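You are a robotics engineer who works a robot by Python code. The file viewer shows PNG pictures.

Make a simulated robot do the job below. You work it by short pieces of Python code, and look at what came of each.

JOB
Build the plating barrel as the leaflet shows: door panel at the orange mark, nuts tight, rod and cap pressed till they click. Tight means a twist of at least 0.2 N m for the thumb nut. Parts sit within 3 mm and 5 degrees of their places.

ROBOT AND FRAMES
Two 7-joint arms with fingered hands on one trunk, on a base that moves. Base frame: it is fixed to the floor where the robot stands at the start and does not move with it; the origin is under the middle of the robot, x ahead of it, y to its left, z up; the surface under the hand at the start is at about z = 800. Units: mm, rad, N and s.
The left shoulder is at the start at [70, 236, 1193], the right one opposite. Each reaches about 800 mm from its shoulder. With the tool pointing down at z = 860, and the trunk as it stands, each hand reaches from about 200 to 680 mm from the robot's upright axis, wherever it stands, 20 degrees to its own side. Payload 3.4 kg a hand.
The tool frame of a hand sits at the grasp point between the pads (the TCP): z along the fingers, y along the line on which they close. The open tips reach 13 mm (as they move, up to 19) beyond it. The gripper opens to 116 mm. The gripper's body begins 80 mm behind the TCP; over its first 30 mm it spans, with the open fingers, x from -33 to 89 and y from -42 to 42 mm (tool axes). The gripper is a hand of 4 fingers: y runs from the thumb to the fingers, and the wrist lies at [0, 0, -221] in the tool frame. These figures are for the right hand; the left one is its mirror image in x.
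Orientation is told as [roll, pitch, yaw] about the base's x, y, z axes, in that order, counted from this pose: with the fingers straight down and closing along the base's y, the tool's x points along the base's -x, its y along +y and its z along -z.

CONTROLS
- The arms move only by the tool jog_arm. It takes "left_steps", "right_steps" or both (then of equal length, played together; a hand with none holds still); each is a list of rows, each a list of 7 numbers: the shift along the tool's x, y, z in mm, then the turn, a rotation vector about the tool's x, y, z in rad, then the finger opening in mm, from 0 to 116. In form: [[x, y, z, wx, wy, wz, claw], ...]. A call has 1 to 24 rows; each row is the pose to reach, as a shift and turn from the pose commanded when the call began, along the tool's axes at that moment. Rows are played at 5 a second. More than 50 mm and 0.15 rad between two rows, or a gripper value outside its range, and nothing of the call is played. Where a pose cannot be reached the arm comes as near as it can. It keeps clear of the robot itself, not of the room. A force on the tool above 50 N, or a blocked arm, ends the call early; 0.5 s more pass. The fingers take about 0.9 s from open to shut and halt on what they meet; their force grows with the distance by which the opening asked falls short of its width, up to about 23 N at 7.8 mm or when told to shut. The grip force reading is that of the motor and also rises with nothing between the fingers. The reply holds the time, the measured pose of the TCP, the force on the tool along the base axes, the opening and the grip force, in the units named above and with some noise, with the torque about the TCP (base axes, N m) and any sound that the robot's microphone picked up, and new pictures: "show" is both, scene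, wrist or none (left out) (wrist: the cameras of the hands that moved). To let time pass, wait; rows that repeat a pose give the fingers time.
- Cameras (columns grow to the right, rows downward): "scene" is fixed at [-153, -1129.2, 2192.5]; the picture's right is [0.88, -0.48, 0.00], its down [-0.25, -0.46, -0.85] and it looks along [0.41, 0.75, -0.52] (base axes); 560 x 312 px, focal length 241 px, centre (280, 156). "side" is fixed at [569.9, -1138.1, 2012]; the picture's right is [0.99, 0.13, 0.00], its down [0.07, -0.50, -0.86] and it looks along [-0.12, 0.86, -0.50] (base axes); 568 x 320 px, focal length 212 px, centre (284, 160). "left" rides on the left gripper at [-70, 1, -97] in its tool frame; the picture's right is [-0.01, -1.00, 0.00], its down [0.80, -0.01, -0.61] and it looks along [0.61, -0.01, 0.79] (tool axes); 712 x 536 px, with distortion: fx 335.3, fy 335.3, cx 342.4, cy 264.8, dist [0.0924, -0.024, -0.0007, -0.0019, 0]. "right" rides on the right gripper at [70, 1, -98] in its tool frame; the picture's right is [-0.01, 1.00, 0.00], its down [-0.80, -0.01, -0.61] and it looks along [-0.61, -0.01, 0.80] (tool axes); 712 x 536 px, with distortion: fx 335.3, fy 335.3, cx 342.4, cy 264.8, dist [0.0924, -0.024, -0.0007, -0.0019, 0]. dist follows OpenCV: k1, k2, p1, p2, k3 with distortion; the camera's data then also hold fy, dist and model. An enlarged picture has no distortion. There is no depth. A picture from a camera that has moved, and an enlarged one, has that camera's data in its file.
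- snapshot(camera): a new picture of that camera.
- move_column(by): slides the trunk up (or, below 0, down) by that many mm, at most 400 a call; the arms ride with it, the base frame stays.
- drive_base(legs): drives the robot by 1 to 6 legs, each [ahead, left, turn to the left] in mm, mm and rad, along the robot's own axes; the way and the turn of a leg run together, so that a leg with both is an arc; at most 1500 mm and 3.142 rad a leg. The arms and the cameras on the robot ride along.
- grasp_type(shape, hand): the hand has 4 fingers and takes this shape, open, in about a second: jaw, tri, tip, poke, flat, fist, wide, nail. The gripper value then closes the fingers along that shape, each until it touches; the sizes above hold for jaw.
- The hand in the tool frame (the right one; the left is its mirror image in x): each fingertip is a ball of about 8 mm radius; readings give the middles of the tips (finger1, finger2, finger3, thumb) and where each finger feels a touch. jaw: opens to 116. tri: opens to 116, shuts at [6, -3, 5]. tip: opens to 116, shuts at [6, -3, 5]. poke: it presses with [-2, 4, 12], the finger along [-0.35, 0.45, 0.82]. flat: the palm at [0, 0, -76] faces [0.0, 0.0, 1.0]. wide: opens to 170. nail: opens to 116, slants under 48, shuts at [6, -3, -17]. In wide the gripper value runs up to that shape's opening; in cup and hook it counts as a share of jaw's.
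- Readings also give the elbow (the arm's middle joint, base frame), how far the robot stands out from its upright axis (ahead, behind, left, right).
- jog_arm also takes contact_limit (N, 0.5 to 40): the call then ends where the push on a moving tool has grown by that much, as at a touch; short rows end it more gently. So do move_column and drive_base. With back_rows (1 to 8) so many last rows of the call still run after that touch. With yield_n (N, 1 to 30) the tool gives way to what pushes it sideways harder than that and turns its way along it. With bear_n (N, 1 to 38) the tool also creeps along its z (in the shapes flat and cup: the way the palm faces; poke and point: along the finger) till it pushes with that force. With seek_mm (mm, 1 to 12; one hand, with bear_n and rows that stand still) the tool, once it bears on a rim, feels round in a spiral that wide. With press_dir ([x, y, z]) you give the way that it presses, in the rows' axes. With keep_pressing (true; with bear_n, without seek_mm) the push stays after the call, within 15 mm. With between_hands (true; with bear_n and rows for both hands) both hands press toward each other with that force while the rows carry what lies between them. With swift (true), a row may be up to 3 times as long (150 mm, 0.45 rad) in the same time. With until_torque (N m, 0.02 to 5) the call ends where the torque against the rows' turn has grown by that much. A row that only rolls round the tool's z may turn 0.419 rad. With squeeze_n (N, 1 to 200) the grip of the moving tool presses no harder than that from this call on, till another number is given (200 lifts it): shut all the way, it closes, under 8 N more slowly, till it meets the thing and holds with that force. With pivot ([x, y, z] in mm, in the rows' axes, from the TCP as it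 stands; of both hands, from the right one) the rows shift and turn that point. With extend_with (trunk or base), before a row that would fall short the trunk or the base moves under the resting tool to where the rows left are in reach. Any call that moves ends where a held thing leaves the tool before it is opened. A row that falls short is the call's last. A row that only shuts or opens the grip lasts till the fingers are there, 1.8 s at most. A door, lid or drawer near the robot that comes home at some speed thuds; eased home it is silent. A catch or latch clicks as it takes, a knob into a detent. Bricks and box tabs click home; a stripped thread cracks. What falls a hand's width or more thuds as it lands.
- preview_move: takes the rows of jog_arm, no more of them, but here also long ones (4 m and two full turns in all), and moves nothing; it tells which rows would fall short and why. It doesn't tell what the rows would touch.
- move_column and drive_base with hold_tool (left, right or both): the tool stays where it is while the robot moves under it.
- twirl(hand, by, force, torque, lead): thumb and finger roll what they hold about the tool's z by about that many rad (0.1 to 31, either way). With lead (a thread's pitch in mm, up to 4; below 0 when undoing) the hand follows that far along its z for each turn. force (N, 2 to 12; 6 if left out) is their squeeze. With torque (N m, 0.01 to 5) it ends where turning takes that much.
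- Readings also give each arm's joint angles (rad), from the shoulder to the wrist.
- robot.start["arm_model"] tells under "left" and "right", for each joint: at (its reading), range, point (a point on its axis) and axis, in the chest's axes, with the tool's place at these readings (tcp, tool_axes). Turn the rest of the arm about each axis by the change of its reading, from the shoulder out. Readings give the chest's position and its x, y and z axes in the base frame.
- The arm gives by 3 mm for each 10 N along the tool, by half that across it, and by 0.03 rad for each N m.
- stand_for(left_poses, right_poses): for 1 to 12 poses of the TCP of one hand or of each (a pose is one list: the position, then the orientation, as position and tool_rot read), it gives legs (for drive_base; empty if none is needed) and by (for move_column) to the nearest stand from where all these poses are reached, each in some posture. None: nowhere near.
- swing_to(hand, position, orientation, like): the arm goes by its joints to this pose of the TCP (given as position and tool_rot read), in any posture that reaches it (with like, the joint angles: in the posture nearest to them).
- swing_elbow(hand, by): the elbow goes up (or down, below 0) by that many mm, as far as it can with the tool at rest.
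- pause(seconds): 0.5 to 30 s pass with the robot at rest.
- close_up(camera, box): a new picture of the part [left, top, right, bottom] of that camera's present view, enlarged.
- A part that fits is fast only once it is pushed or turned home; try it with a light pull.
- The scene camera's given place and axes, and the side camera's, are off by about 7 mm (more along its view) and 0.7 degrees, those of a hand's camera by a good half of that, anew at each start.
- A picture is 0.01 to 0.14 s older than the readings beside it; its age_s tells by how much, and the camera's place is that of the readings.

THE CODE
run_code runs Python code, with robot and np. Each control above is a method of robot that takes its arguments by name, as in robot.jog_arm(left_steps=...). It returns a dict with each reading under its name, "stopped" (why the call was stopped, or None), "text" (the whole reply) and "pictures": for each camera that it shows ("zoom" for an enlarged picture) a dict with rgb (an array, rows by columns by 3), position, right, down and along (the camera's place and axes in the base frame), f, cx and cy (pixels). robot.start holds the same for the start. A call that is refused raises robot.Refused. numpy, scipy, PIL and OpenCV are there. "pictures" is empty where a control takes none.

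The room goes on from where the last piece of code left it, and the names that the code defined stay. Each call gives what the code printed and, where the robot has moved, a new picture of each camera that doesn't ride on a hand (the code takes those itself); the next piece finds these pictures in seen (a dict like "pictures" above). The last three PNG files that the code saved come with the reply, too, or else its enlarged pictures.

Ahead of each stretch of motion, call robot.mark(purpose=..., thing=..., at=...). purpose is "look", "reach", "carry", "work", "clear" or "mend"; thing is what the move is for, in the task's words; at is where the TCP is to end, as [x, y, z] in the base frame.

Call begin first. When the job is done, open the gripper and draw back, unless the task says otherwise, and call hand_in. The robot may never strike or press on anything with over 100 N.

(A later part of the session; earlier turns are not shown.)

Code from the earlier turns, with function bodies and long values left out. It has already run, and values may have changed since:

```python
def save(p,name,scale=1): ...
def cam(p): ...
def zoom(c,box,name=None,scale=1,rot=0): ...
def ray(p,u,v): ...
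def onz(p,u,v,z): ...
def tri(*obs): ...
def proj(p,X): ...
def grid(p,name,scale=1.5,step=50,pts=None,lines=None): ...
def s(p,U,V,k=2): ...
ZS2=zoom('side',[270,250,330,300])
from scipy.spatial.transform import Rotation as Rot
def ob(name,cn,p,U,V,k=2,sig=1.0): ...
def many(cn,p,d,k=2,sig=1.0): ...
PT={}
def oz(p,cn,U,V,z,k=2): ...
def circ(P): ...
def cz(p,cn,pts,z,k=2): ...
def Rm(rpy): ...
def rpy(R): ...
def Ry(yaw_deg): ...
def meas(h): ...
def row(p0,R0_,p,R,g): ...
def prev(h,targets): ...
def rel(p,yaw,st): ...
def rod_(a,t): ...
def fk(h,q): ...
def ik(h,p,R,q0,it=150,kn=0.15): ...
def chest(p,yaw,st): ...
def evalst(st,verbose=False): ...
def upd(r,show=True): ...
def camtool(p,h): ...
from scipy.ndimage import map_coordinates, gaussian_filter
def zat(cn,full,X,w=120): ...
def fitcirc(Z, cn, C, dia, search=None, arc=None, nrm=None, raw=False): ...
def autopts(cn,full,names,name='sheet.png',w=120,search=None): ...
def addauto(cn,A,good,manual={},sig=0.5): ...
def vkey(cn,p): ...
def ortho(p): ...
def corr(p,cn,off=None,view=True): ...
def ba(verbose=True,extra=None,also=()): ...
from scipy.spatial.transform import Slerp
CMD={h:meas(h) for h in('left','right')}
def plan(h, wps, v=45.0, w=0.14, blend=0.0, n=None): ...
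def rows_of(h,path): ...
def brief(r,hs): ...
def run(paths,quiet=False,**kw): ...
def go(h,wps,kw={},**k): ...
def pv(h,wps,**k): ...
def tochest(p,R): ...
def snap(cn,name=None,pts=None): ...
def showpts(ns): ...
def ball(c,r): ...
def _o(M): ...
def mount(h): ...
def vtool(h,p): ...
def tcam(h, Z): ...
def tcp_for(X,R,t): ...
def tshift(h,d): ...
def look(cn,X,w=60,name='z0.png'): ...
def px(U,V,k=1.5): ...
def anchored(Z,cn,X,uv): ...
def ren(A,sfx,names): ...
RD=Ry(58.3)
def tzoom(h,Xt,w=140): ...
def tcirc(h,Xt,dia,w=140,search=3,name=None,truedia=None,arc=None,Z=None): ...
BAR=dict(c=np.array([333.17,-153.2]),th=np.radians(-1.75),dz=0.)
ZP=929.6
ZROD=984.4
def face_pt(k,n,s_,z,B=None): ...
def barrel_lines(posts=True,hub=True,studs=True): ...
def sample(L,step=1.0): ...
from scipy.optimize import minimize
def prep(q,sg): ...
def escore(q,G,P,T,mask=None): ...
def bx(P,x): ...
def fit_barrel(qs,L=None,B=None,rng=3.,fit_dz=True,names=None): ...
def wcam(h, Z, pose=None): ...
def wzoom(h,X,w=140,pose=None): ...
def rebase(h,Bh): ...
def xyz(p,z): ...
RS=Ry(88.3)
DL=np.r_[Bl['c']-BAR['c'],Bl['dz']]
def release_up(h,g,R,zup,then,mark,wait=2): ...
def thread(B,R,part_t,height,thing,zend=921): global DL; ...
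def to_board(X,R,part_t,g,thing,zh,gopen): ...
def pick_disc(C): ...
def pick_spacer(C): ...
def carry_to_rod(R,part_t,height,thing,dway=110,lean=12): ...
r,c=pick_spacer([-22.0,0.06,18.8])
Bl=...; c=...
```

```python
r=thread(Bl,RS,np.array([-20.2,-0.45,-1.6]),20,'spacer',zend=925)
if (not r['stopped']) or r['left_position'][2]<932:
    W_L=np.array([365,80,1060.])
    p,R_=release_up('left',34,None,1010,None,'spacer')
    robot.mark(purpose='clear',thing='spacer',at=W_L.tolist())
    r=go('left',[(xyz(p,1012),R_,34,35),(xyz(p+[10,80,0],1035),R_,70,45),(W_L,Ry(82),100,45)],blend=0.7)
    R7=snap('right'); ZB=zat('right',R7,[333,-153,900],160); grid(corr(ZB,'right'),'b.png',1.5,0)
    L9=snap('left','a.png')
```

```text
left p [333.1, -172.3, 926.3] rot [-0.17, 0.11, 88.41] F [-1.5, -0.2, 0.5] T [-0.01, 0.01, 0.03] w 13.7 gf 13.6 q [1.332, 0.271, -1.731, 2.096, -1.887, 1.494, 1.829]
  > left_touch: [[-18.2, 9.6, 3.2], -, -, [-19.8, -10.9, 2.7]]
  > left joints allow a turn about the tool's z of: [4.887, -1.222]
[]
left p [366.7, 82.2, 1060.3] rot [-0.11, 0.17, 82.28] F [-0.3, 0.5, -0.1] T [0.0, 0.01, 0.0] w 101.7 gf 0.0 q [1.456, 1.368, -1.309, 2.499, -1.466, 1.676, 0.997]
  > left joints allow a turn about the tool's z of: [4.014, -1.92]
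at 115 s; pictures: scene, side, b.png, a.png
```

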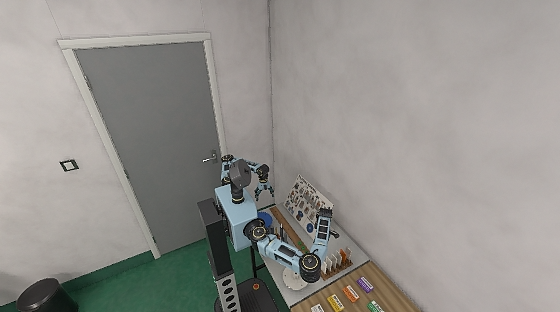

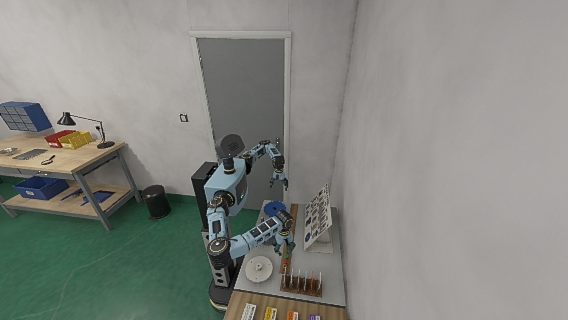

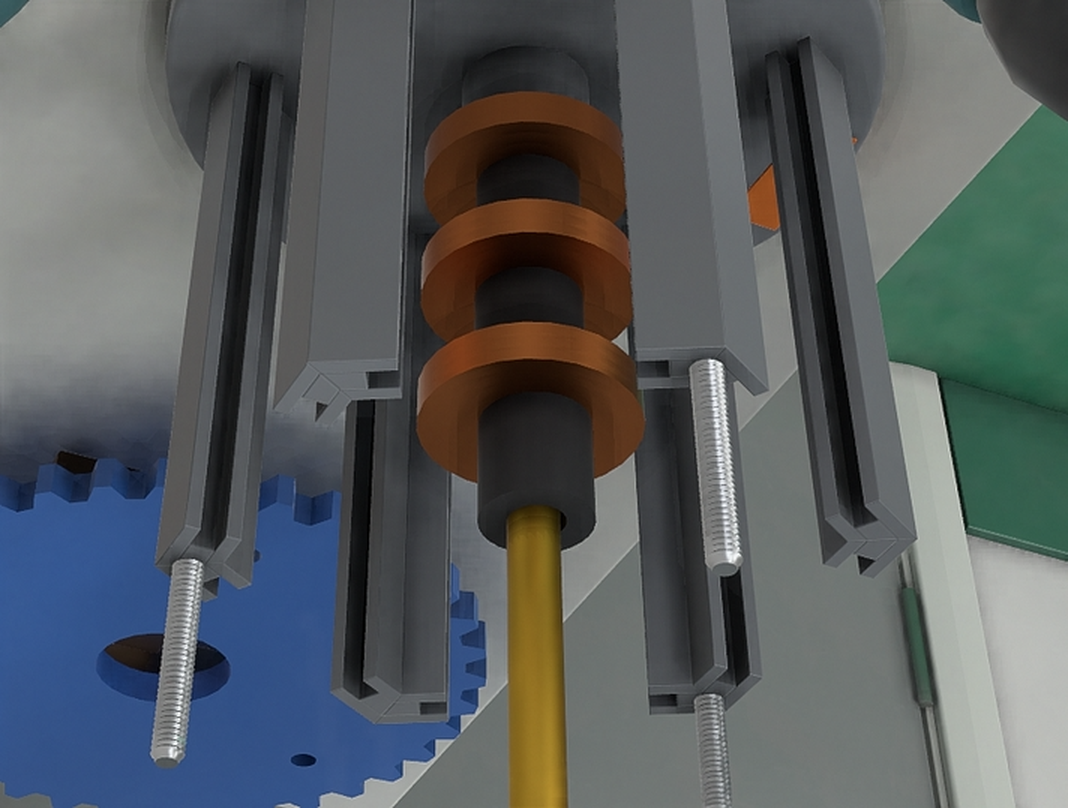

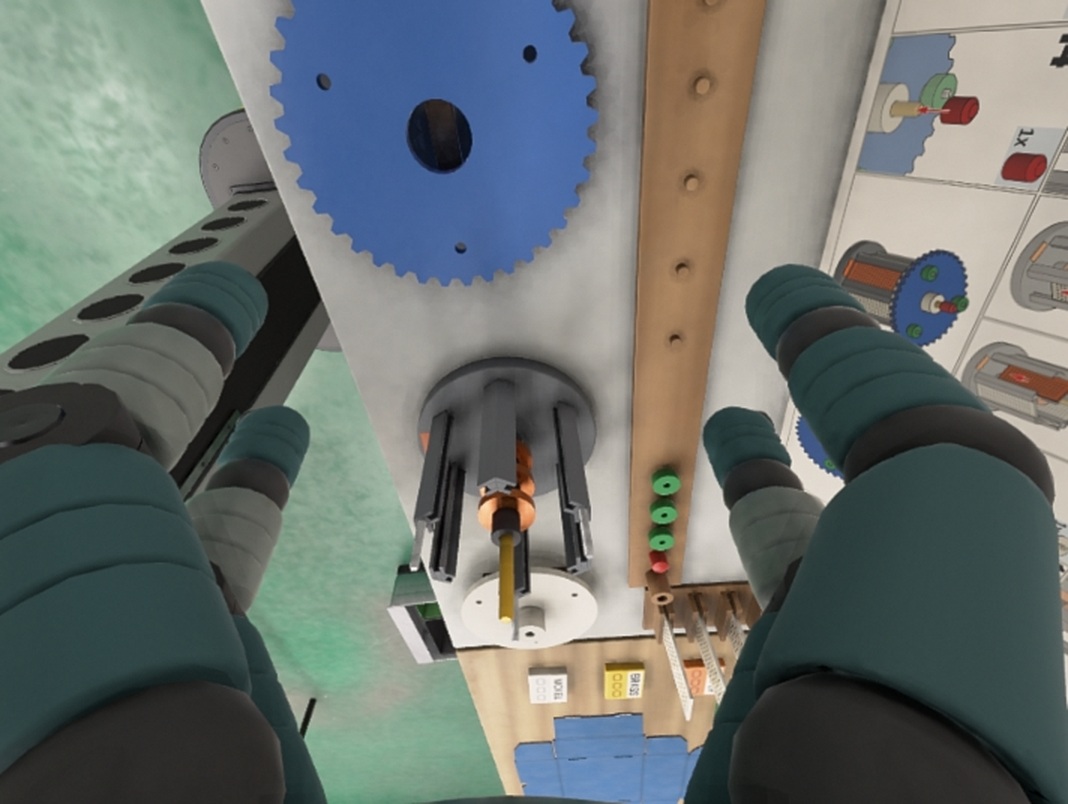

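```python
zoom('left',[540,0,712,130],'z0.png',1.5,rot=90)
R8=snap('right'); CMD['right']=(CMD['right'][0],CMD['right'][1])
ZP1=zoom('right',[190,0,400,158]); grid(corr(ZP1,'right'),'z1.png',2,0)
ZL=zoom('left',[410,380,500,490]); grid(corr(ZL,'left'),'z2.png',1.5,0)
```

```text
at 115 s; pictures: z0.png, z1.png, z2.png
```

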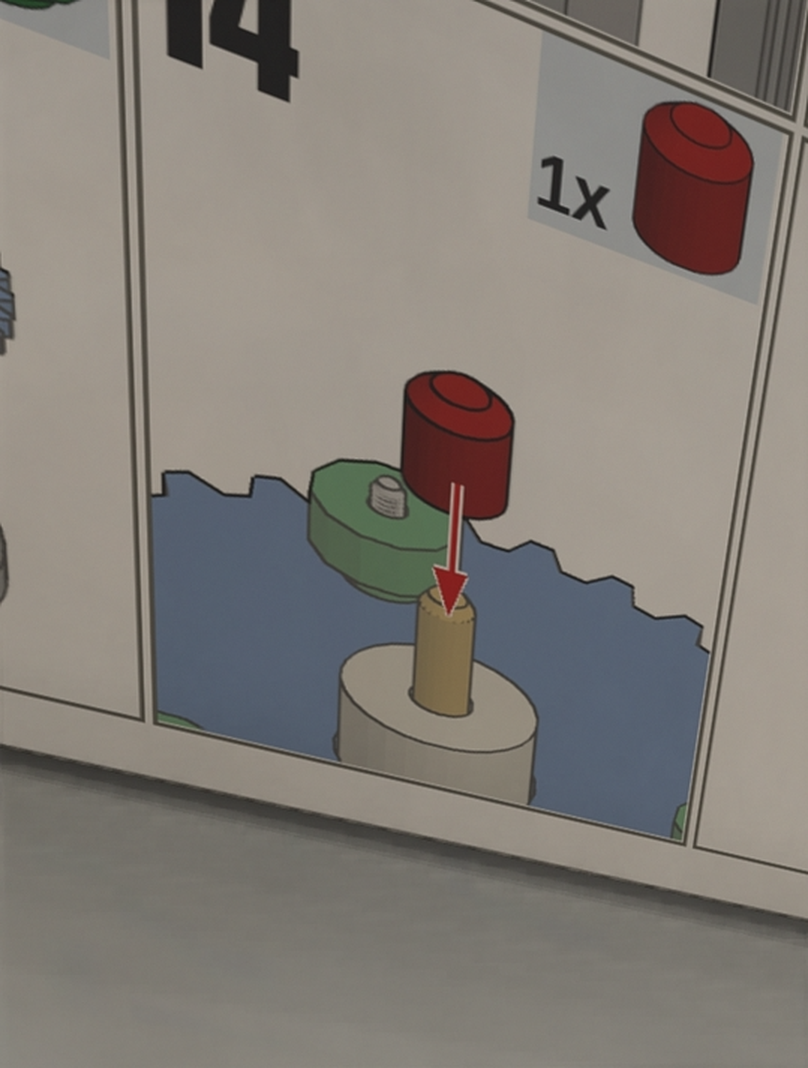

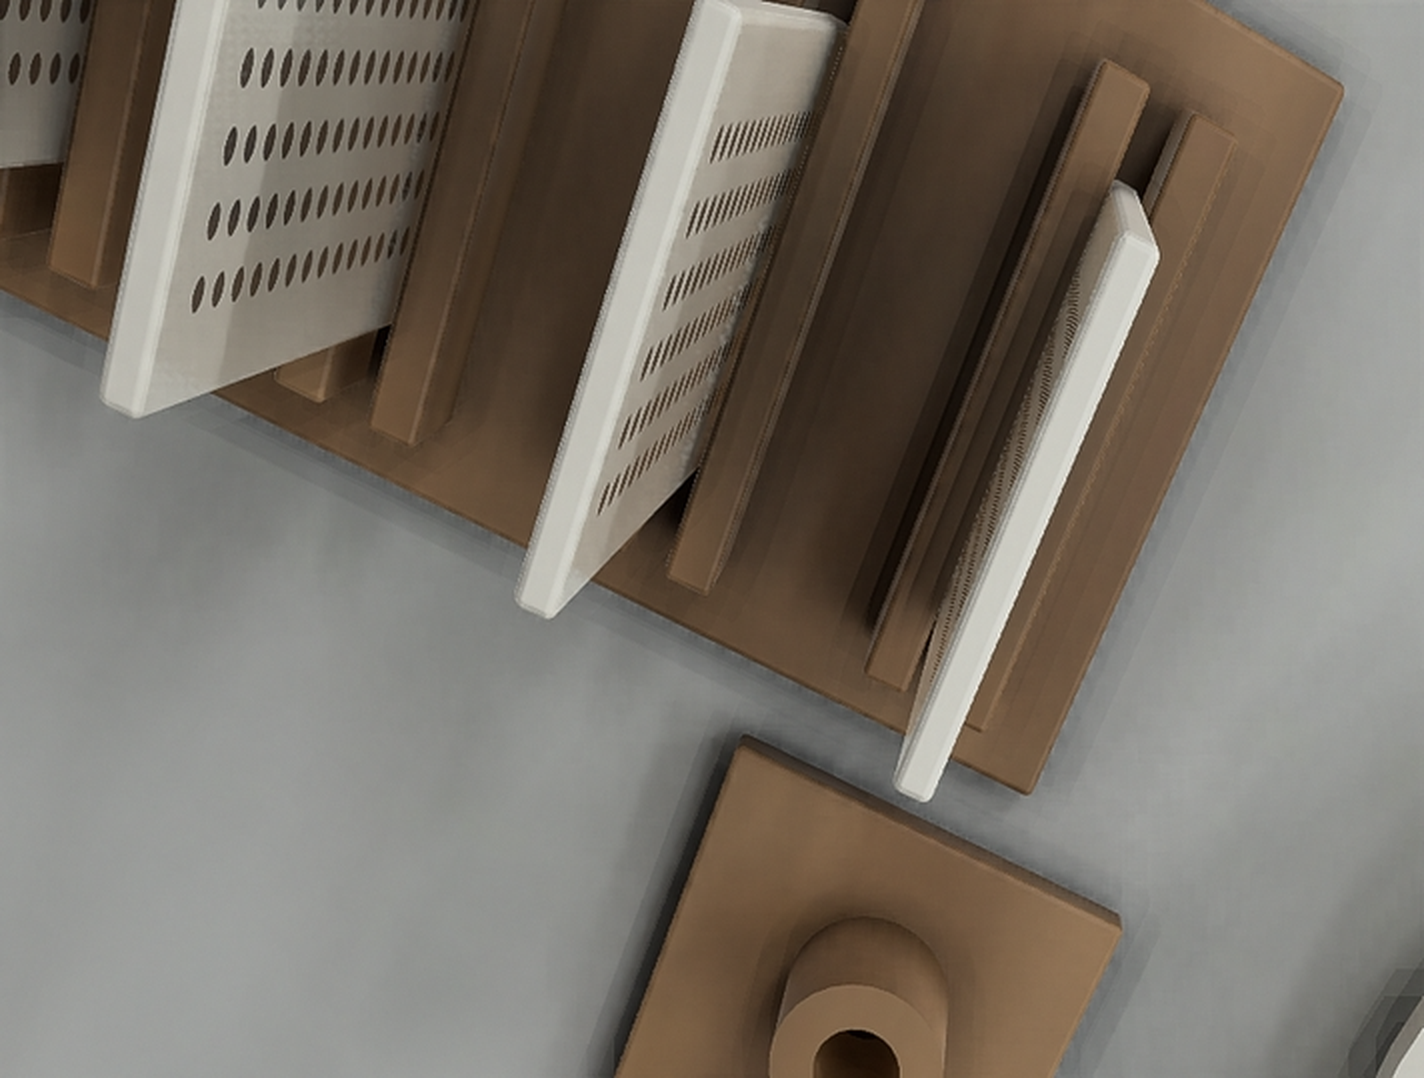

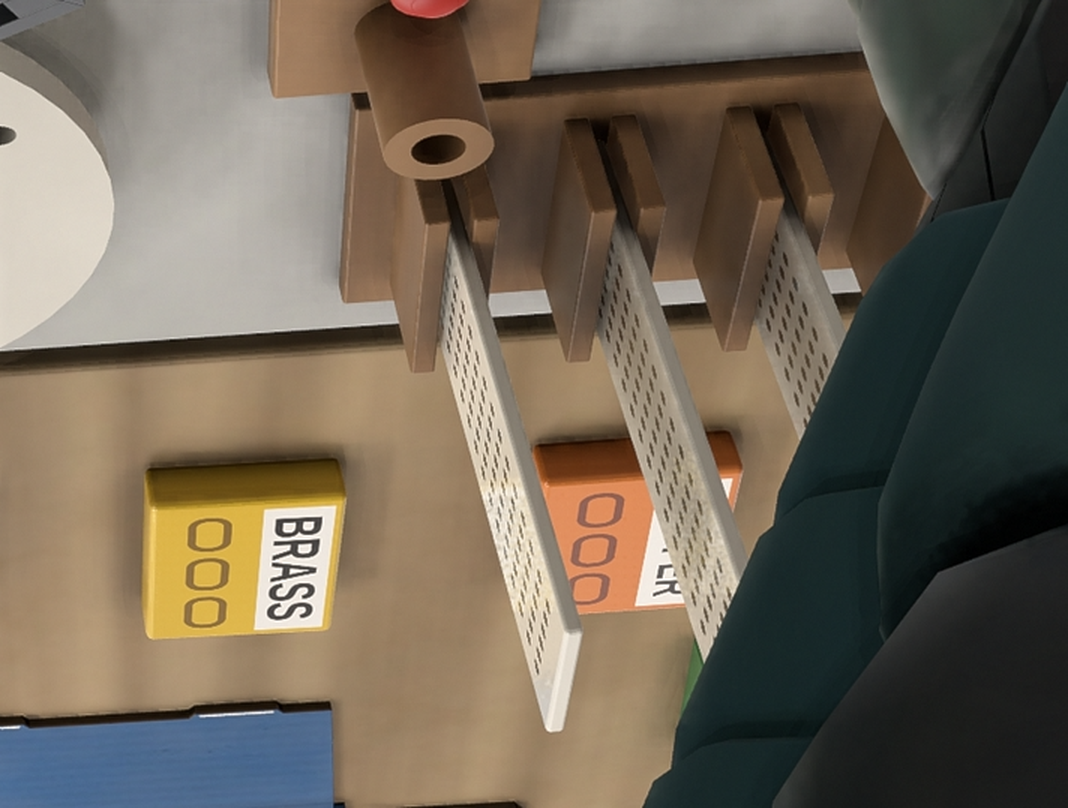

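```python
q=wcam('right',ZP1)
c4=[onz(q,*px(U,V,2),918.3) for U,V in [(1126,236),(1159,250),(893,790),(929,803)]]; print(np.array(c4))
a=(c4[0]+c4[1])/2;b=(c4[2]+c4[3])/2; print('width',np.linalg.norm(a-b),'mid',(a+b)/2,'yaw',np.degrees(np.arctan2(*(b-a)[1::-1])),'thick',np.linalg.norm(c4[0]-c4[1]))
c2=[onz(q,*px(U,V,2),918.3) for U,V in [(514,603),(555,617),(697,0),(740,5),(100,403),(143,417)]]; print(np.array(c2))
# dots on panel in first pictures give the height
print(oz(ZS2,'side',362,470,835), oz(ZS2,'side',369,334,918.3))
RP_=Ry(89.6); P1=(a+b)/2
robot.mark(purpose='reach',thing='panel',at=[P1[0],P1[1],917])
r=go('right',[(P1+[0,0,50],RP_,20,40),(P1+[0,0,24],RP_,20,18)],blend=0.4)
Z=tcam('right',zoom('right',[200,60,490,278])); x,R=CMD['right']
def rect(xc,yc,z,w=49.,t=3.): return np.array([[xc+w/2,yc-t/2,z],[xc+w/2,yc+t/2,z],[xc-w/2,yc+t/2,z],[xc-w/2,yc-t/2,z],[xc+w/2,yc-t/2,z]])
grid(Z,'a.png',1.5,0,lines=[rect(0,0,24)])
```

```text
[[ 488.99 -492.8   918.3 ]
 [ 486.01 -493.09  918.3 ]
 [ 489.6  -443.54  918.3 ]
 [ 485.99 -443.89  918.3 ]]
width 49.2291593484342 mid [ 487.65 -468.33  918.3 ] yaw 89.65833236484279 thick 2.9948900098958706
[[ 527.5  -443.97  918.3 ]
 [ 523.72 -444.42  918.3 ]
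 [ 527.34 -492.52  918.3 ]
 [ 524.09 -493.67  918.3 ]
 [ 565.16 -444.07  918.3 ]
 [ 561.52 -444.58  918.3 ]]
[ 486.27 -503.29  835.  ] [ 487.19 -493.51  918.3 ]
right p [487.5, -469.1, 943.6] rot [-0.17, 0.17, 89.44] F [-0.2, 0.0, 0.2] T [0.0, -0.02, 0.0] w 18.3 gf 0.0 q [1.454, 1.239, -1.693, 1.939, -1.698, 1.367, 0.723]
  > right joints allow a turn about the tool's z of: [2.269, -3.665]
at 117 s; pictures: scene, side, a.png
```

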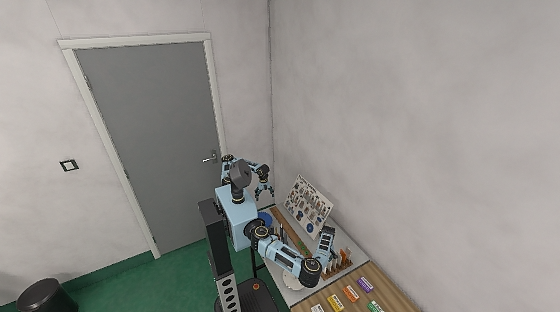

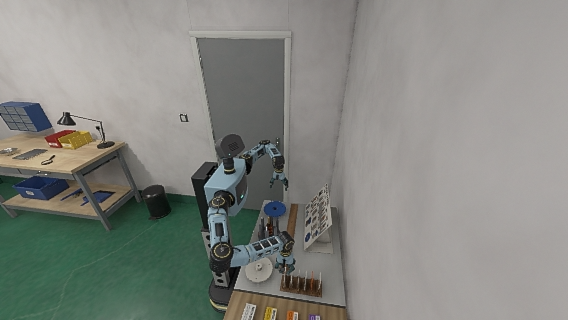

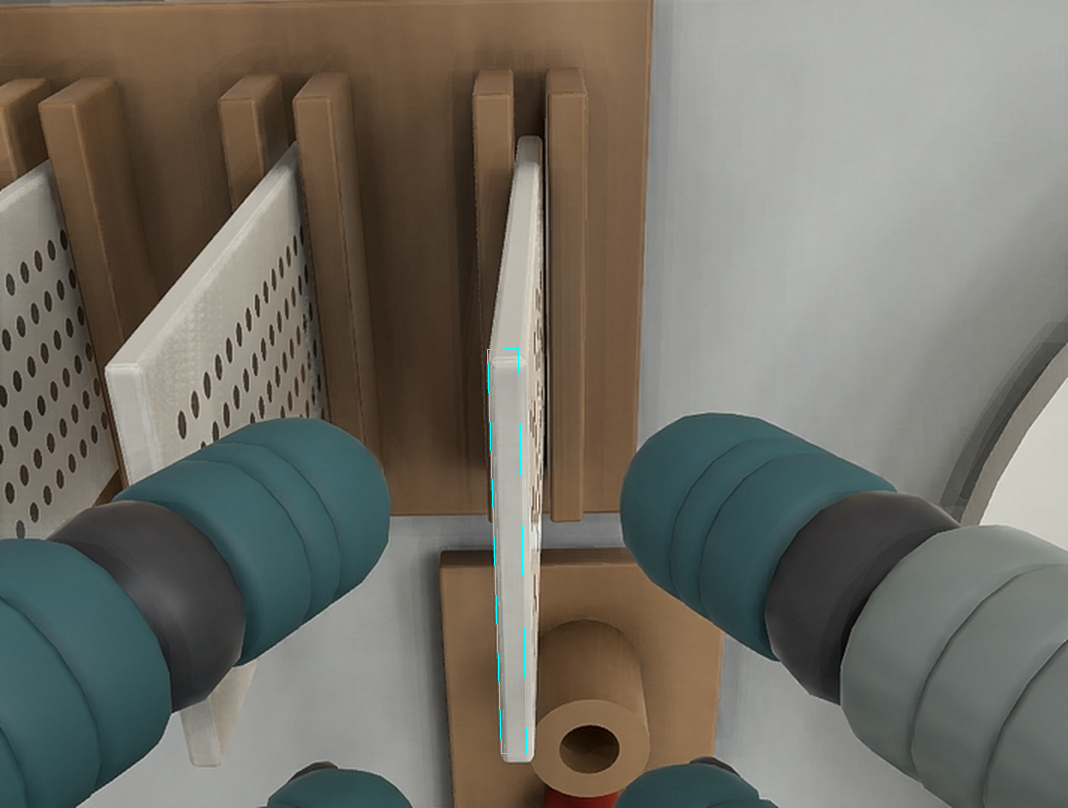

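```python
PW,PTH,PH=49.2,3.1,109.
def panel_lines(bottom=True,zmax=None):
    w,t=PW/2,PTH/2; H=zmax or PH
    L=[rect(0,0,0,PW,PTH),np.array([[w,t,0],[w,t,H]]),np.array([[w,-t,0],[w,-t,H]])]
    if bottom: L.append(np.array([[w,-t,PH],[w,t,PH]]))
    return L
def xf(P,x): return P@Rot.from_rotvec(x[3:]).as_matrix().T+x[:3]
def fit_model(qs,L,x0,S,grids,wts=None,prior=None,sig=(2.0,1.0),step=0.7,ntop=4,pre=None):
    P,T=sample(L,step); x0=np.array(x0,float); S=np.array(S,float); fr=np.nonzero(S)[0]
    W=np.ones(len(P))
    if wts is not None: # weight per line via resampling
        Ps=[];Ts=[]
        for l,w_ in zip(L,wts):
            a,b=sample([l],step/w_);Ps.append(a);Ts.append(b)
        P=np.vstack(Ps);T=np.vstack(Ts)
    def full(y): x=x0.copy(); x[fr]+=y*S[fr]; return x
    def sc(y,Gs):
        x=full(y); Pw=xf(P,x); Tw=T@Rot.from_rotvec(x[3:]).as_matrix().T
        return sum(escore(q,G,Pw,Tw) for q,G in zip(qs,Gs))-(0 if prior is None else np.sum(np.array(prior)[fr]*y**2))
    G2=[prep(q,sig[0]) for q in qs]; G1=[prep(q,sig[1]) for q in qs]
    import itertools
    c=sorted([(-sc(np.array(g,float),G2),g) for g in itertools.product(*[grids.get(i,[0]) for i in fr])])[:ntop]; best=None
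    for _,g in c:
        y=np.array(g,float)
        for Gs,d_ in ((G2,.6),(G1,.25)):
            o=minimize(lambda y:-sc(y,Gs),y,method='Nelder-Mead',options=dict(initial_simplex=np.vstack([y,y+d_*np.eye(len(y))]),xatol=.02,fatol=.05)); y=o.x
        if best is None or o.fun<best[0]: best=(o.fun,y)
    return full(best[1]),-best[0]
def top_lines():
    w,t=PW/2,PTH/2
    return [np.array([[w,-t,0],[-w,-t,0]]),np.array([[w,t,0],[-w,t,0]]),np.array([[w,-t,0],[w,t,0]]),np.array([[-w,-t,0],[-w,t,0]])]
def find_top(z0,name='a.png'):
    Z=tcam('right',zoom('right',[200,60,490,278])); g=np.arange(-3,3.1,.5)
    x,s_=fit_model([Z],top_lines(),[0,0,z0,0,0,0],[1,1,1,0,0,.04],{0:g,1:g},wts=[1,1,6,6],prior=[0,0,3,0,0,0])
    print('top',x[:3],'yaw %.2f'%np.degrees(x[5]),'score %.0f'%s_)
    if name: grid(Z,name,1,0,lines=[xf(l,x) for l in top_lines()])
    return x
x=find_top(24.5)
```

```text
top [-2.54 -0.06 25.61] yaw -0.17 score 723
at 117 s; pictures: a.png
```

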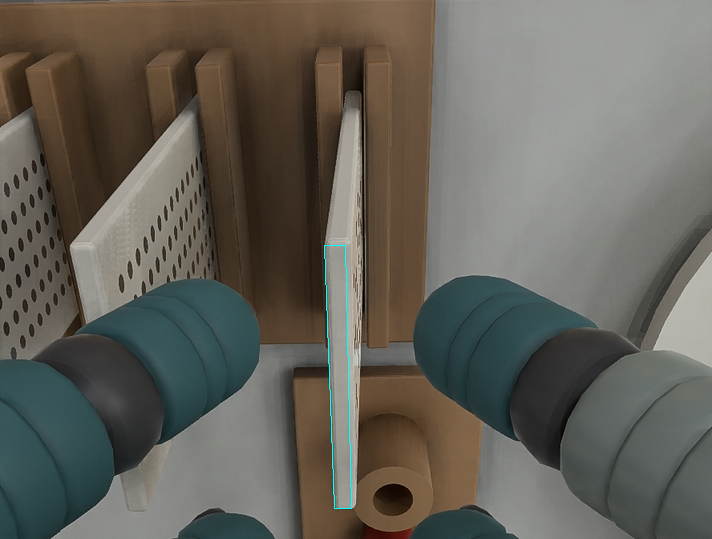

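```python
for z in (24,25,26):
    a=onz(Z,*px(509.5,357),z);b=onz(Z,*px(517,762),z);print(z,a,b,np.linalg.norm(a-b))
def find_top(z0,name='a.png'):
    Z=tcam('right',zoom('right',[200,60,490,278])); g=np.arange(-4,4.1,.5)
    x,s_=fit_model([Z],top_lines(),[0,0,z0,0,0,0],[1,1,0,0,0,.04],{0:g,1:g,5:[-.5,0,.5]},wts=[1,1,2,8])
    print('top',x[:3],'yaw %.2f'%np.degrees(x[5]),'score %.0f'%s_)
    if name: grid(Z,name,1,0,lines=[xf(l,x) for l in top_lines()])
    return x
x=find_top(24.6,None)
```

```text
24 [23.68  0.62 24.  ] [-25.89   0.43  24.  ] 49.564644472108576
25 [23.33  0.61 25.  ] [-26.65   0.42  25.  ] 49.97432617001059
26 [22.98  0.6  26.  ] [-27.41   0.4   26.  ] 50.38400786791261
top [-1.77 -0.04 24.6 ] yaw -0.21 score 750
at 117 s; pictures: 350_zoom.png
```

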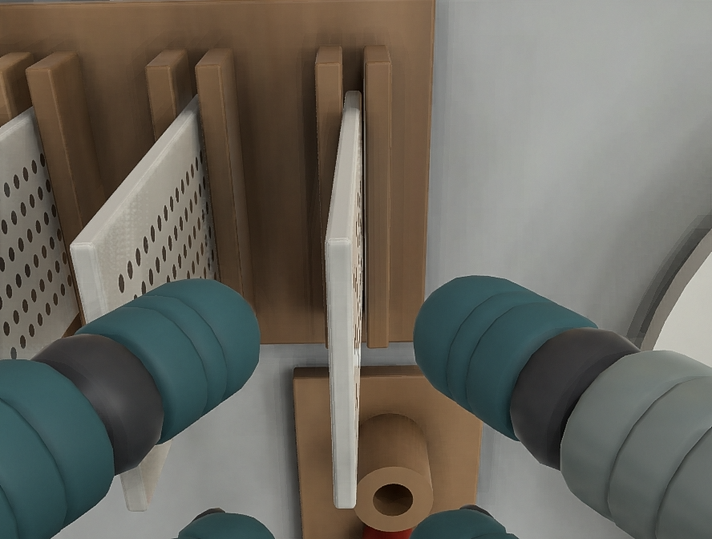

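```python
def pick_panel(x,R=None):
    R0_=CMD['right'][1]; R=R0_@Rot.from_rotvec([0,0,x[5]]).as_matrix()
    p=tshift('right',[x[0]+1.0,x[1],x[2]+3.0])
    r=run({'right':[(p+[0,0,16],R,13),(p+[0,0,6],R,12),(p,R,12),(p,R,0),(p,R,0)]}); print(r['right_fingertips']); return r
r=pick_panel(np.array([-1.4,0.5,24.3,0,0,0]))
Z=tcam('right',zoom('right',[200,60,490,278])); grid(Z,'a.png',1,0,lines=[xf(l,np.array([-1,0,-3,0,0,0])) for l in panel_lines()])
```

```text
right p [485.9, -468.5, 916.6] rot [-0.17, 0.17, 89.44] F [0.1, -0.2, 0.1] T [0.0, 0.04, 0.0] w 0.8 gf 22.7 q [1.4, 1.215, -1.716, 1.913, -1.74, 1.304, 0.733]
  > left_mean force: [0.0, 0.11, -0.25]
  > right_mean force: [0.01, 0.24, 0.27]
  > right_touch: [[19.0, 1.5, 3.9], [-19.2, 2.3, 3.4], [-18.9, -1.5, 3.4], [19.0, -2.0, 3.9]]
  > right joints allow a turn about the tool's z of: [2.269, -3.665]
[[18.7, 7.4, 4.3], [-18.4, 7.0, 4.9], [-19.1, -6.7, 3.9], [19.4, -6.8, 4.7]]
at 119 s; pictures: scene, side, a.png
```

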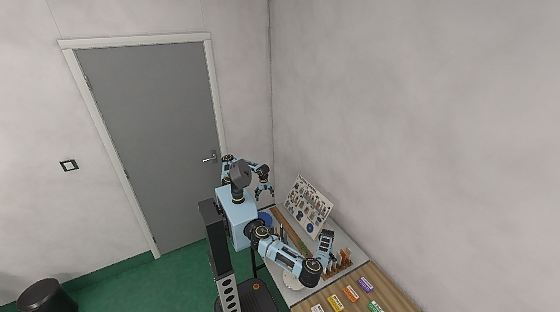

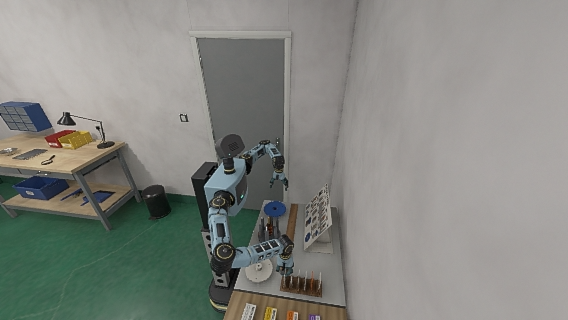

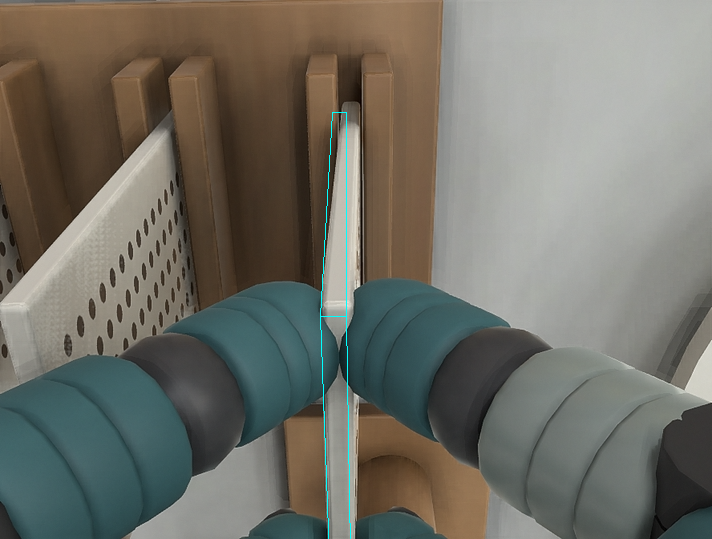

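```python
def panel_pose(x0=None,name='a.png'):
    Z=tcam('right',zoom('right',[230,75,450,240])); Z2=tcam('right',zoom('right',[280,75,400,165]))
    L=[np.array([[PW/2,s_*PTH/2,0],[-5,s_*PTH/2,0]]) for s_ in (1,-1)]+panel_lines()[1:]+[np.array([[PW/2,-PTH/2,0],[PW/2,PTH/2,0]])]
    x0=np.array([0,0,-2,0,0,0.]) if x0 is None else x0
    x,s_=fit_model([Z,Z2],L,x0,[1,1,1,1/110,0,0],{0:np.arange(-3,3.1,1),1:[-.5,0,.5],3:np.arange(-5,5.1,.7)},wts=[1,1,.6,.6,8,5],prior=[0,0,2,0,0,0],sig=(2.5,1.2))
    b=xf(np.array([[0,0,PH]]),x)[0]; print('panel top',x[:3],'roll %.2f'%np.degrees(x[3]),'bottom',b,'score %.0f'%s_)
    if name: grid(Z,name,1.2,0,pts=xf(np.array([[PW/2,-PTH/2,PH],[PW/2,PTH/2,PH],[PW/2,-PTH/2,0],[PW/2,PTH/2,0]]),x))
    return x
xp=panel_pose()
def face_R(k,B=None):
    B=B or BAR; return Ry(np.degrees(B['th'])+[90,150,30,90,150,30][k])
def panel_target(k,xp,zbot,ds=0.,dn=0.,B=None):
    R=face_R(k,B)@Rot.from_rotvec(xp[3:]).as_matrix().T
    return tcp_for(face_pt(k,55+dn,ds,zbot,B),R,xf(np.array([[0,0,PH]]),xp)[0]),R
print(panel_target(1,xp,938,3)[0])
```

```text
panel top [ 1.26  0.17 -3.4 ] roll -1.14 bottom [  1.26   2.34 105.58] score 1880
[ 358.62 -103.99 1043.61]
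at 119 s; pictures: a.png
```

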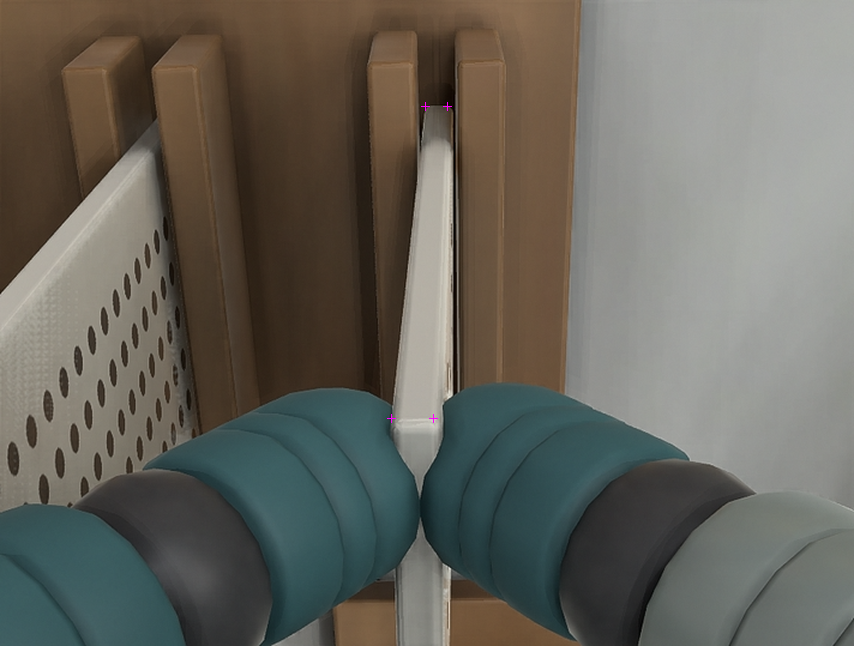

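```python
PTH=3.5
DR=np.zeros(3)
STUD_S={0:+1,1:-1,2:+1,3:-1,4:+1,5:-1}
def carry_panel(k,xp,via=None,ztr=995,thing='panel'):
    p,R=CMD['right']; t,Rt=panel_target(k,xp,938,-2.5*STUD_S[k]); tt=t+DR
    robot.mark(purpose='carry',thing=thing,at=t.tolist())
    zt=tt[2]+ztr-938; d=p-tt; d[2]=0; L_=np.linalg.norm(d); d/=L_
    sl=Slerp([0,1],Rot.from_matrix([R,Rt]))
    w=[(p+[0,0,30],R,0,16),(p+[0,0,118],R,0,42)]
    w+=[(xyz(tt+d*min(150,L_*.5),zt) if via is None else xyz(via,zt),sl(.7).as_matrix(),0,45),(xyz(tt,zt),Rt,0,40),(tt+[0,0,14],Rt,0,24),(tt,Rt,0,9)]
    r=go('right',w,blend=0.6); CMD['right']=(t,Rt); return r
r=carry_panel(1,xp)
xp=panel_pose(xp*[1,1,1,0,0,0],name=None)
ZA=wcam('right',zoom('right',[190,0,490,226])); Br=fit_barrel([ZA],L=barrel_lines(hub=False),rng=4)
def pan_world(xp,pose=None):
    x,R=pose or CMD['right']; return [xf(l,xp)@R.T+x for l in panel_lines()+[np.array([[PW/2,s_*PTH/2,PH],[-PW/2,s_*PTH/2,PH],[-PW/2,s_*PTH/2,0]]) for s_ in (1,-1)]]
ZA=wcam('right',zoom('right',[270,70,410,176])); grid(ZA,'a.png',1.3,0,lines=[bx(l,[*Br['c'],Br['th'],Br['dz']]) for l in barrel_lines(hub=False)],pts=pan_world(xp)[3])
L9=snap('left'); ZB=corr(zat('left',L9,face_pt(1,55,0,940),110),'left'); Bl=fit_barrel([ZB],L=barrel_lines(hub=False),rng=4,fit_dz=False)
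grid(ZB,'b.png',1.5,0,lines=[bx(l,[*Bl['c'],Bl['th'],Bl['dz']]) for l in barrel_lines(hub=False)])
```

```text
right p [357.5, -103.7, 1044.6] rot [-1.09, 0.0, 148.22] F [-0.4, 0.7, 0.7] T [0.01, -0.01, 0.06] w 0.8 gf 23.3 q [1.696, 0.173, -1.595, 1.997, -1.475, 1.503, 0.801]
  > right_touch: [[19.2, 2.1, 4.7], [-17.9, 2.6, 4.4], [-18.9, -2.2, 3.4], [19.3, -1.9, 3.3]]
  > right joints allow a turn about the tool's z of: [2.967, -3.665]
panel top [ 5.79  0.62 -4.5 ] roll 0.77 bottom [  5.79  -0.84 104.49] score 2259
barrel c [ 335.12 -154.06] th -1.79 dz 0.15 score 704 (off: 281)
barrel c [ 332.69 -151.63] th -1.70 dz 0.00 score 981 (off: 284)
at 124 s; pictures: scene, side, a.png, b.png
```

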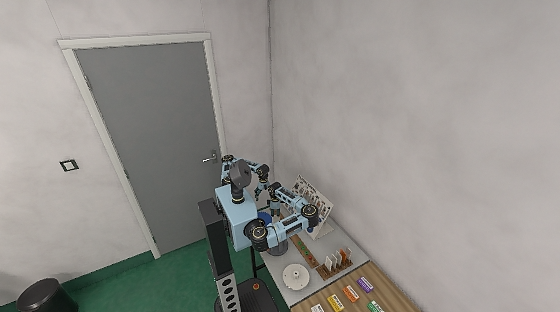

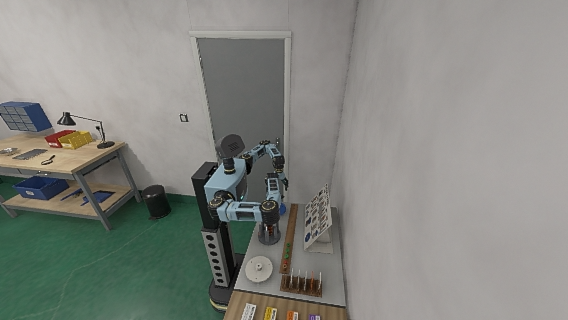

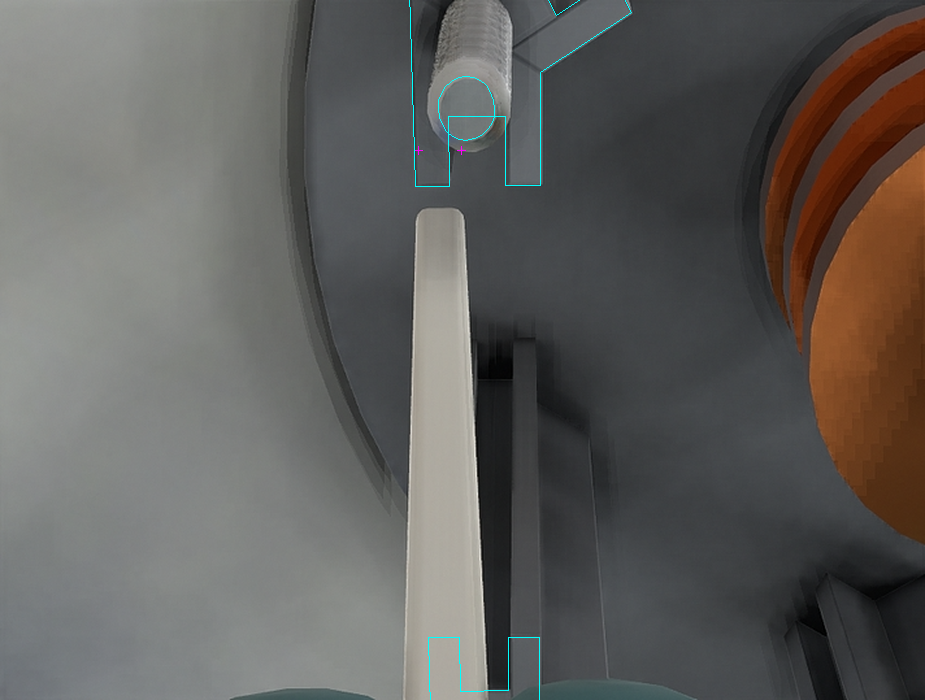

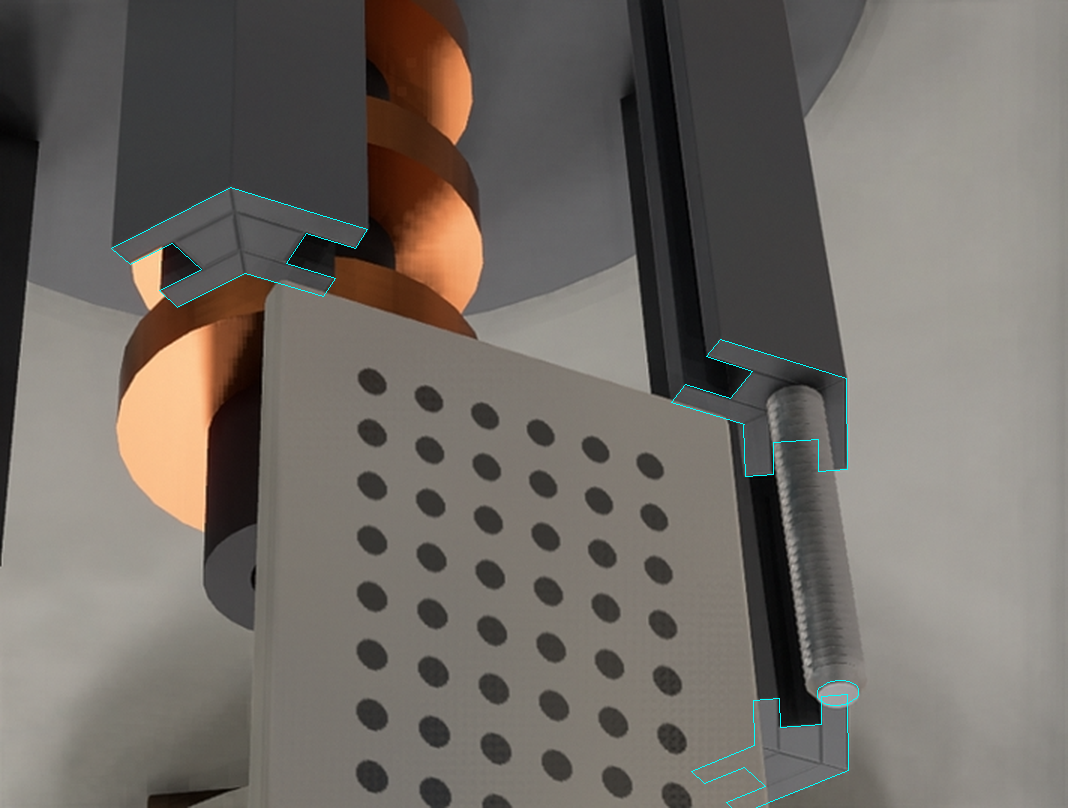

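```python
def reanchor(q,Bfrom,Bto):
    Rz=Rot.from_euler('z',Bto['th']-Bfrom['th']).as_matrix(); q=dict(q)
    q['position']=Rz@(np.array(q['position'])-np.r_[Bfrom['c'],Bfrom['dz']])+np.r_[Bto['c'],Bto['dz']]
    for k in('right','down','along'): q[k]=Rz@np.array(q[k])
    return q
def totool(q,pose):
    x,R=pose; q=dict(q); q['position']=R.T@(np.array(q['position'])-x)
    for k in('right','down','along'): q[k]=R.T@np.array(q[k])
    return q
def strip(Z,zs,x=25.,y0=0.,half=5.):
    # lateral edges of the bright near side of the panel at tool heights zs
    img=gaussian_filter(Z['rgb'].astype(float)@[.5,.3,.2],0.8); out=[]
    for z in zs:
        ys=y0+np.linspace(-half,half,201); uv=proj(Z,np.c_[np.full(201,x),ys,np.full(201,z)]); pr=map_coordinates(img,[uv[:,1],uv[:,0]],order=1); g=np.gradient(pr)
        best=max(((g[i]-g[j],i,j) for i in range(201) for j in range(i+64,min(201,i+92))))
        out.append((z,(ys[best[1]]+ys[best[2]])/2,ys[best[2]]-ys[best[1]],best[0]))
    return np.array(out)
ZT=tcam('right',zoom('right',[270,70,410,176])); S_=strip(ZT,[40,55,70,85,95,100]); print(S_)
for z in (103,105,107): print(z,onz(totool(ZA,CMD['right']),*px(440,208.5,1.3),z))
qb=totool(reanchor(ZB,Bl,Br),CMD['right'])
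def ony(q,uv,y): o,d=ray(q,*uv); return o+d*(y-o[1])/d[1]
print(qb['position'])
for y in (-2.7,): print([ony(qb,px(U,V),y) for U,V in [(288,281),(450,330),(670,397),(728,420),(765,790),(277,300),(268,780)]])
x,R=CMD['right']
for s_ in (-25.4,25.4): print('slot',[R.T@(face_pt(1,n,s_,ZP,Br)-x) for n in (52.6,57.4)])
```

```text
[[ 40.    -0.02   4.05  68.29]
 [ 55.    -0.25   4.    52.07]
 [ 70.    -0.42   4.05  59.55]
 [ 85.    -0.62   4.05  46.56]
 [ 95.    -0.77   3.95  38.7 ]
 [100.    -0.82   4.05  40.83]]
103 [ 26.3   -0.85 103.  ]
105 [ 25.9   -0.88 105.  ]
107 [ 25.5   -0.91 107.  ]
[-118.27 -227.22 -106.38]
[array([-22.37,  -2.7 , 104.67]), array([ -4.95,  -2.7 , 104.68]), array([ 19.5 ,  -2.7 , 104.62]), array([ 26.03,  -2.7 , 103.92]), array([25.53, -2.7 , 62.09]), array([-23.48,  -2.7 , 101.9 ]), array([-23.31,  -2.7 ,  50.08])]
slot [array([ 31.31,   4.63, 113.79]), array([ 31.31,  -0.17, 113.89])]
slot [array([-19.49,   4.59, 113.79]), array([-19.49,  -0.21, 113.89])]
at 124 s; pictures: 364_zoom.png
```

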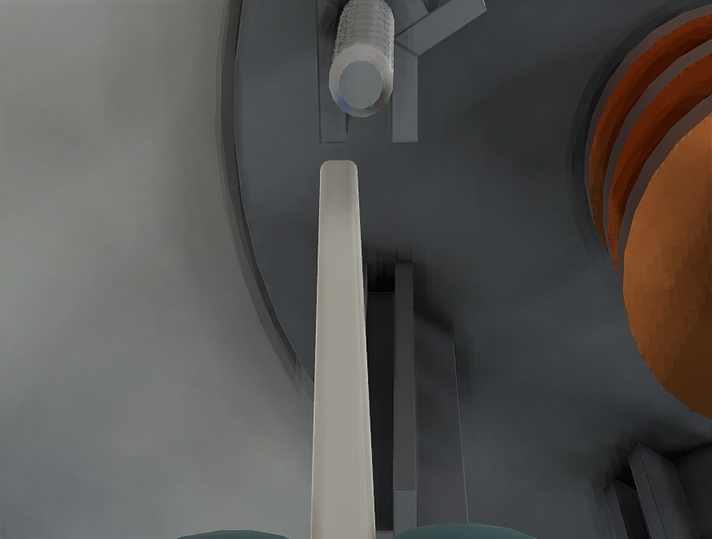

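```python
PTH=3.95; PW=49.4; PH=109.
def panel_meas(zb=105.,name=None):
    Z=tcam('right',zoom('right',[270,70,410,176])); S_=strip(Z,np.arange(36,100,4.))
    k=np.polyfit(S_[:,0],S_[:,1],1); w=np.abs(np.polyval(k,S_[:,0])-S_[:,1])<0.3
    if w.sum()<len(w): 
        from scipy.stats import theilslopes; t_=theilslopes(S_[:,1],S_[:,0]); w=np.abs(t_[0]*S_[:,0]+t_[1]-S_[:,1])<0.2; k=np.polyfit(S_[w,0],S_[w,1],1)
    yb=np.polyval(k,zb); xs=np.linspace(18,32,281); img=gaussian_filter(Z['rgb'].astype(float)@[.5,.3,.2],0.8)
    pr=np.mean([map_coordinates(img,proj(Z,np.c_[xs,np.full(281,yb+d_),np.full(281,zb)]).T[::-1],order=1) for d_ in (-1.1,-.5,0,.5,1.1)],0)
    g=-np.gradient(pr); thr=0.35*g.max(); i=[j for j in range(1,280) if g[j]>thr and g[j]>=g[j-1] and g[j]>=g[j+1]][0]; xe=xs[i]
    roll=-np.arctan(k[0]); xp=np.array([xe-PW/2,yb+PH*np.sin(roll),zb-PH*np.cos(roll),roll,0,0])
    print('panel: bottom centre',np.round([xe-PW/2,yb,zb],2),'roll %.2f'%np.degrees(roll),'inliers',w.sum(),'thick %.2f'%np.median(S_[:,2]))
    return xp
def slot_view(k,xp,name='a.png',rng=2.):
    ZA=wcam('right',zoom('right',[190,0,490,226])); ZB=wcam('right',zoom('right',[270,40,410,146])); L=barrel_lines(hub=False)
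    B=fit_barrel([ZA,ZB],L=L,rng=rng); x,R=CMD['right']
    bot=x+R@xf(np.array([[0,0,PH]]),xp)[0]; a=B['th']+np.radians(60*k); d=bot[:2]-B['c']
    print('offset from slot: normal %.2f along %.2f above %.2f'%(d@[np.cos(a),np.sin(a)]-55,d@[-np.sin(a),np.cos(a)],bot[2]-ZP-B['dz']))
    if name: grid(ZB,name,1.2,0,lines=[bx(l,[*B['c'],B['th'],B['dz']]) for l in L],pts=pan_world(xp)[3])
    return B
def rebaseR(B):
    global DR
    DR=DR+np.r_[B['c']-BAR['c'],B['dz']]; rebase('right',B); BAR['th']=B['th']
xp=panel_meas(); rebaseR(Br)
t,Rt=panel_target(1,xp,ZP+3.5)
r=go('right',[(t,Rt,0,3.)],n=3)
xp=panel_meas(); Br=slot_view(1,xp)
```

```text
panel: bottom centre [  1.25  -0.93 105.  ] roll 0.80 inliers 16 thick 4.05
right p [363.1, -105.7, 1041.9] rot [0.69, -0.11, 148.28] F [-0.3, -0.1, -0.2] T [-0.02, 0.0, 0.0] w 1.1 gf 22.9 q [1.689, 0.162, -1.607, 1.958, -1.463, 1.517, 0.773]
  > right_touch: [[19.0, 2.0, 4.2], [-18.5, 2.2, 4.3], [-18.7, -2.0, 4.8], [19.3, -1.1, 4.0]]
  > right joints allow a turn about the tool's z of: [2.269, -3.665]
panel: bottom centre [ -5.6   -0.98 105.  ] roll 0.71 inliers 16 thick 4.05
barrel c [ 332.44 -153.61] th -1.70 dz -0.41 score 1158 (off: 414)
offset from slot: normal 0.79 along 6.35 above 3.90
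at 125 s; pictures: scene, side, a.png
```

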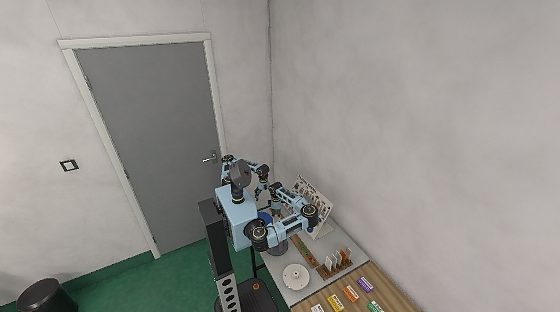

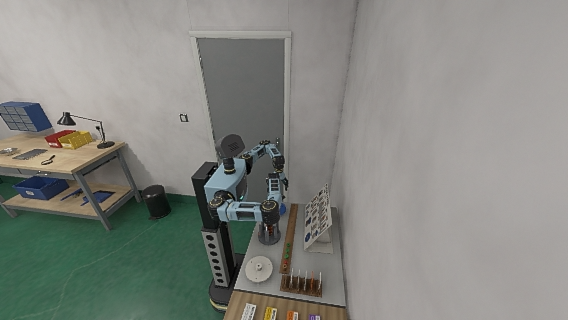

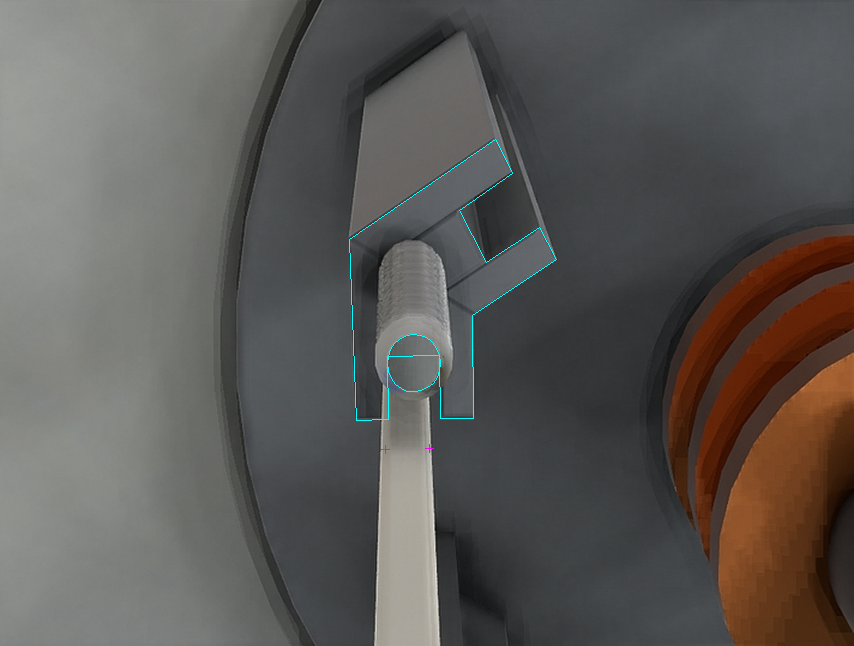

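```python
def keepx(xp_new,xp_old): xp_new=xp_new.copy(); xp_new[0]=xp_old[0]; return xp_new
xp[0]=1.25; rebaseR(Br)
t,Rt=panel_target(1,xp,ZP+1.5); Rt=CMD['right'][1]; t=tcp_for(face_pt(1,55,0,ZP+1.5),Rt,xf(np.array([[0,0,PH]]),xp)[0])
r=run({'right':[(t,Rt,0)]})
xp=keepx(panel_meas(),xp); Br=slot_view(1,xp,rng=1.)
```

```text
right p [362.3, -105.0, 1036.8] rot [0.69, -0.06, 148.28] F [0.3, -0.3, -0.1] T [0.0, 0.02, 0.01] w 1.1 gf 23.0 q [1.686, 0.162, -1.614, 1.962, -1.47, 1.513, 0.777]
  > right_touch: [[19.0, 2.6, 3.8], [-19.3, 1.7, 4.0], [-19.3, -1.9, 4.2], [18.9, -1.6, 4.4]]
  > right joints allow a turn about the tool's z of: [2.269, -3.665]
panel: bottom centre [ -6.35  -0.99 105.  ] roll 0.72 inliers 16 thick 4.05
barrel c [ 332.92 -153.23] th -1.78 dz 0.04 score 1176 (off: 430)
offset from slot: normal 0.17 along -0.11 above 1.46
at 125 s; pictures: scene, side, a.png
```

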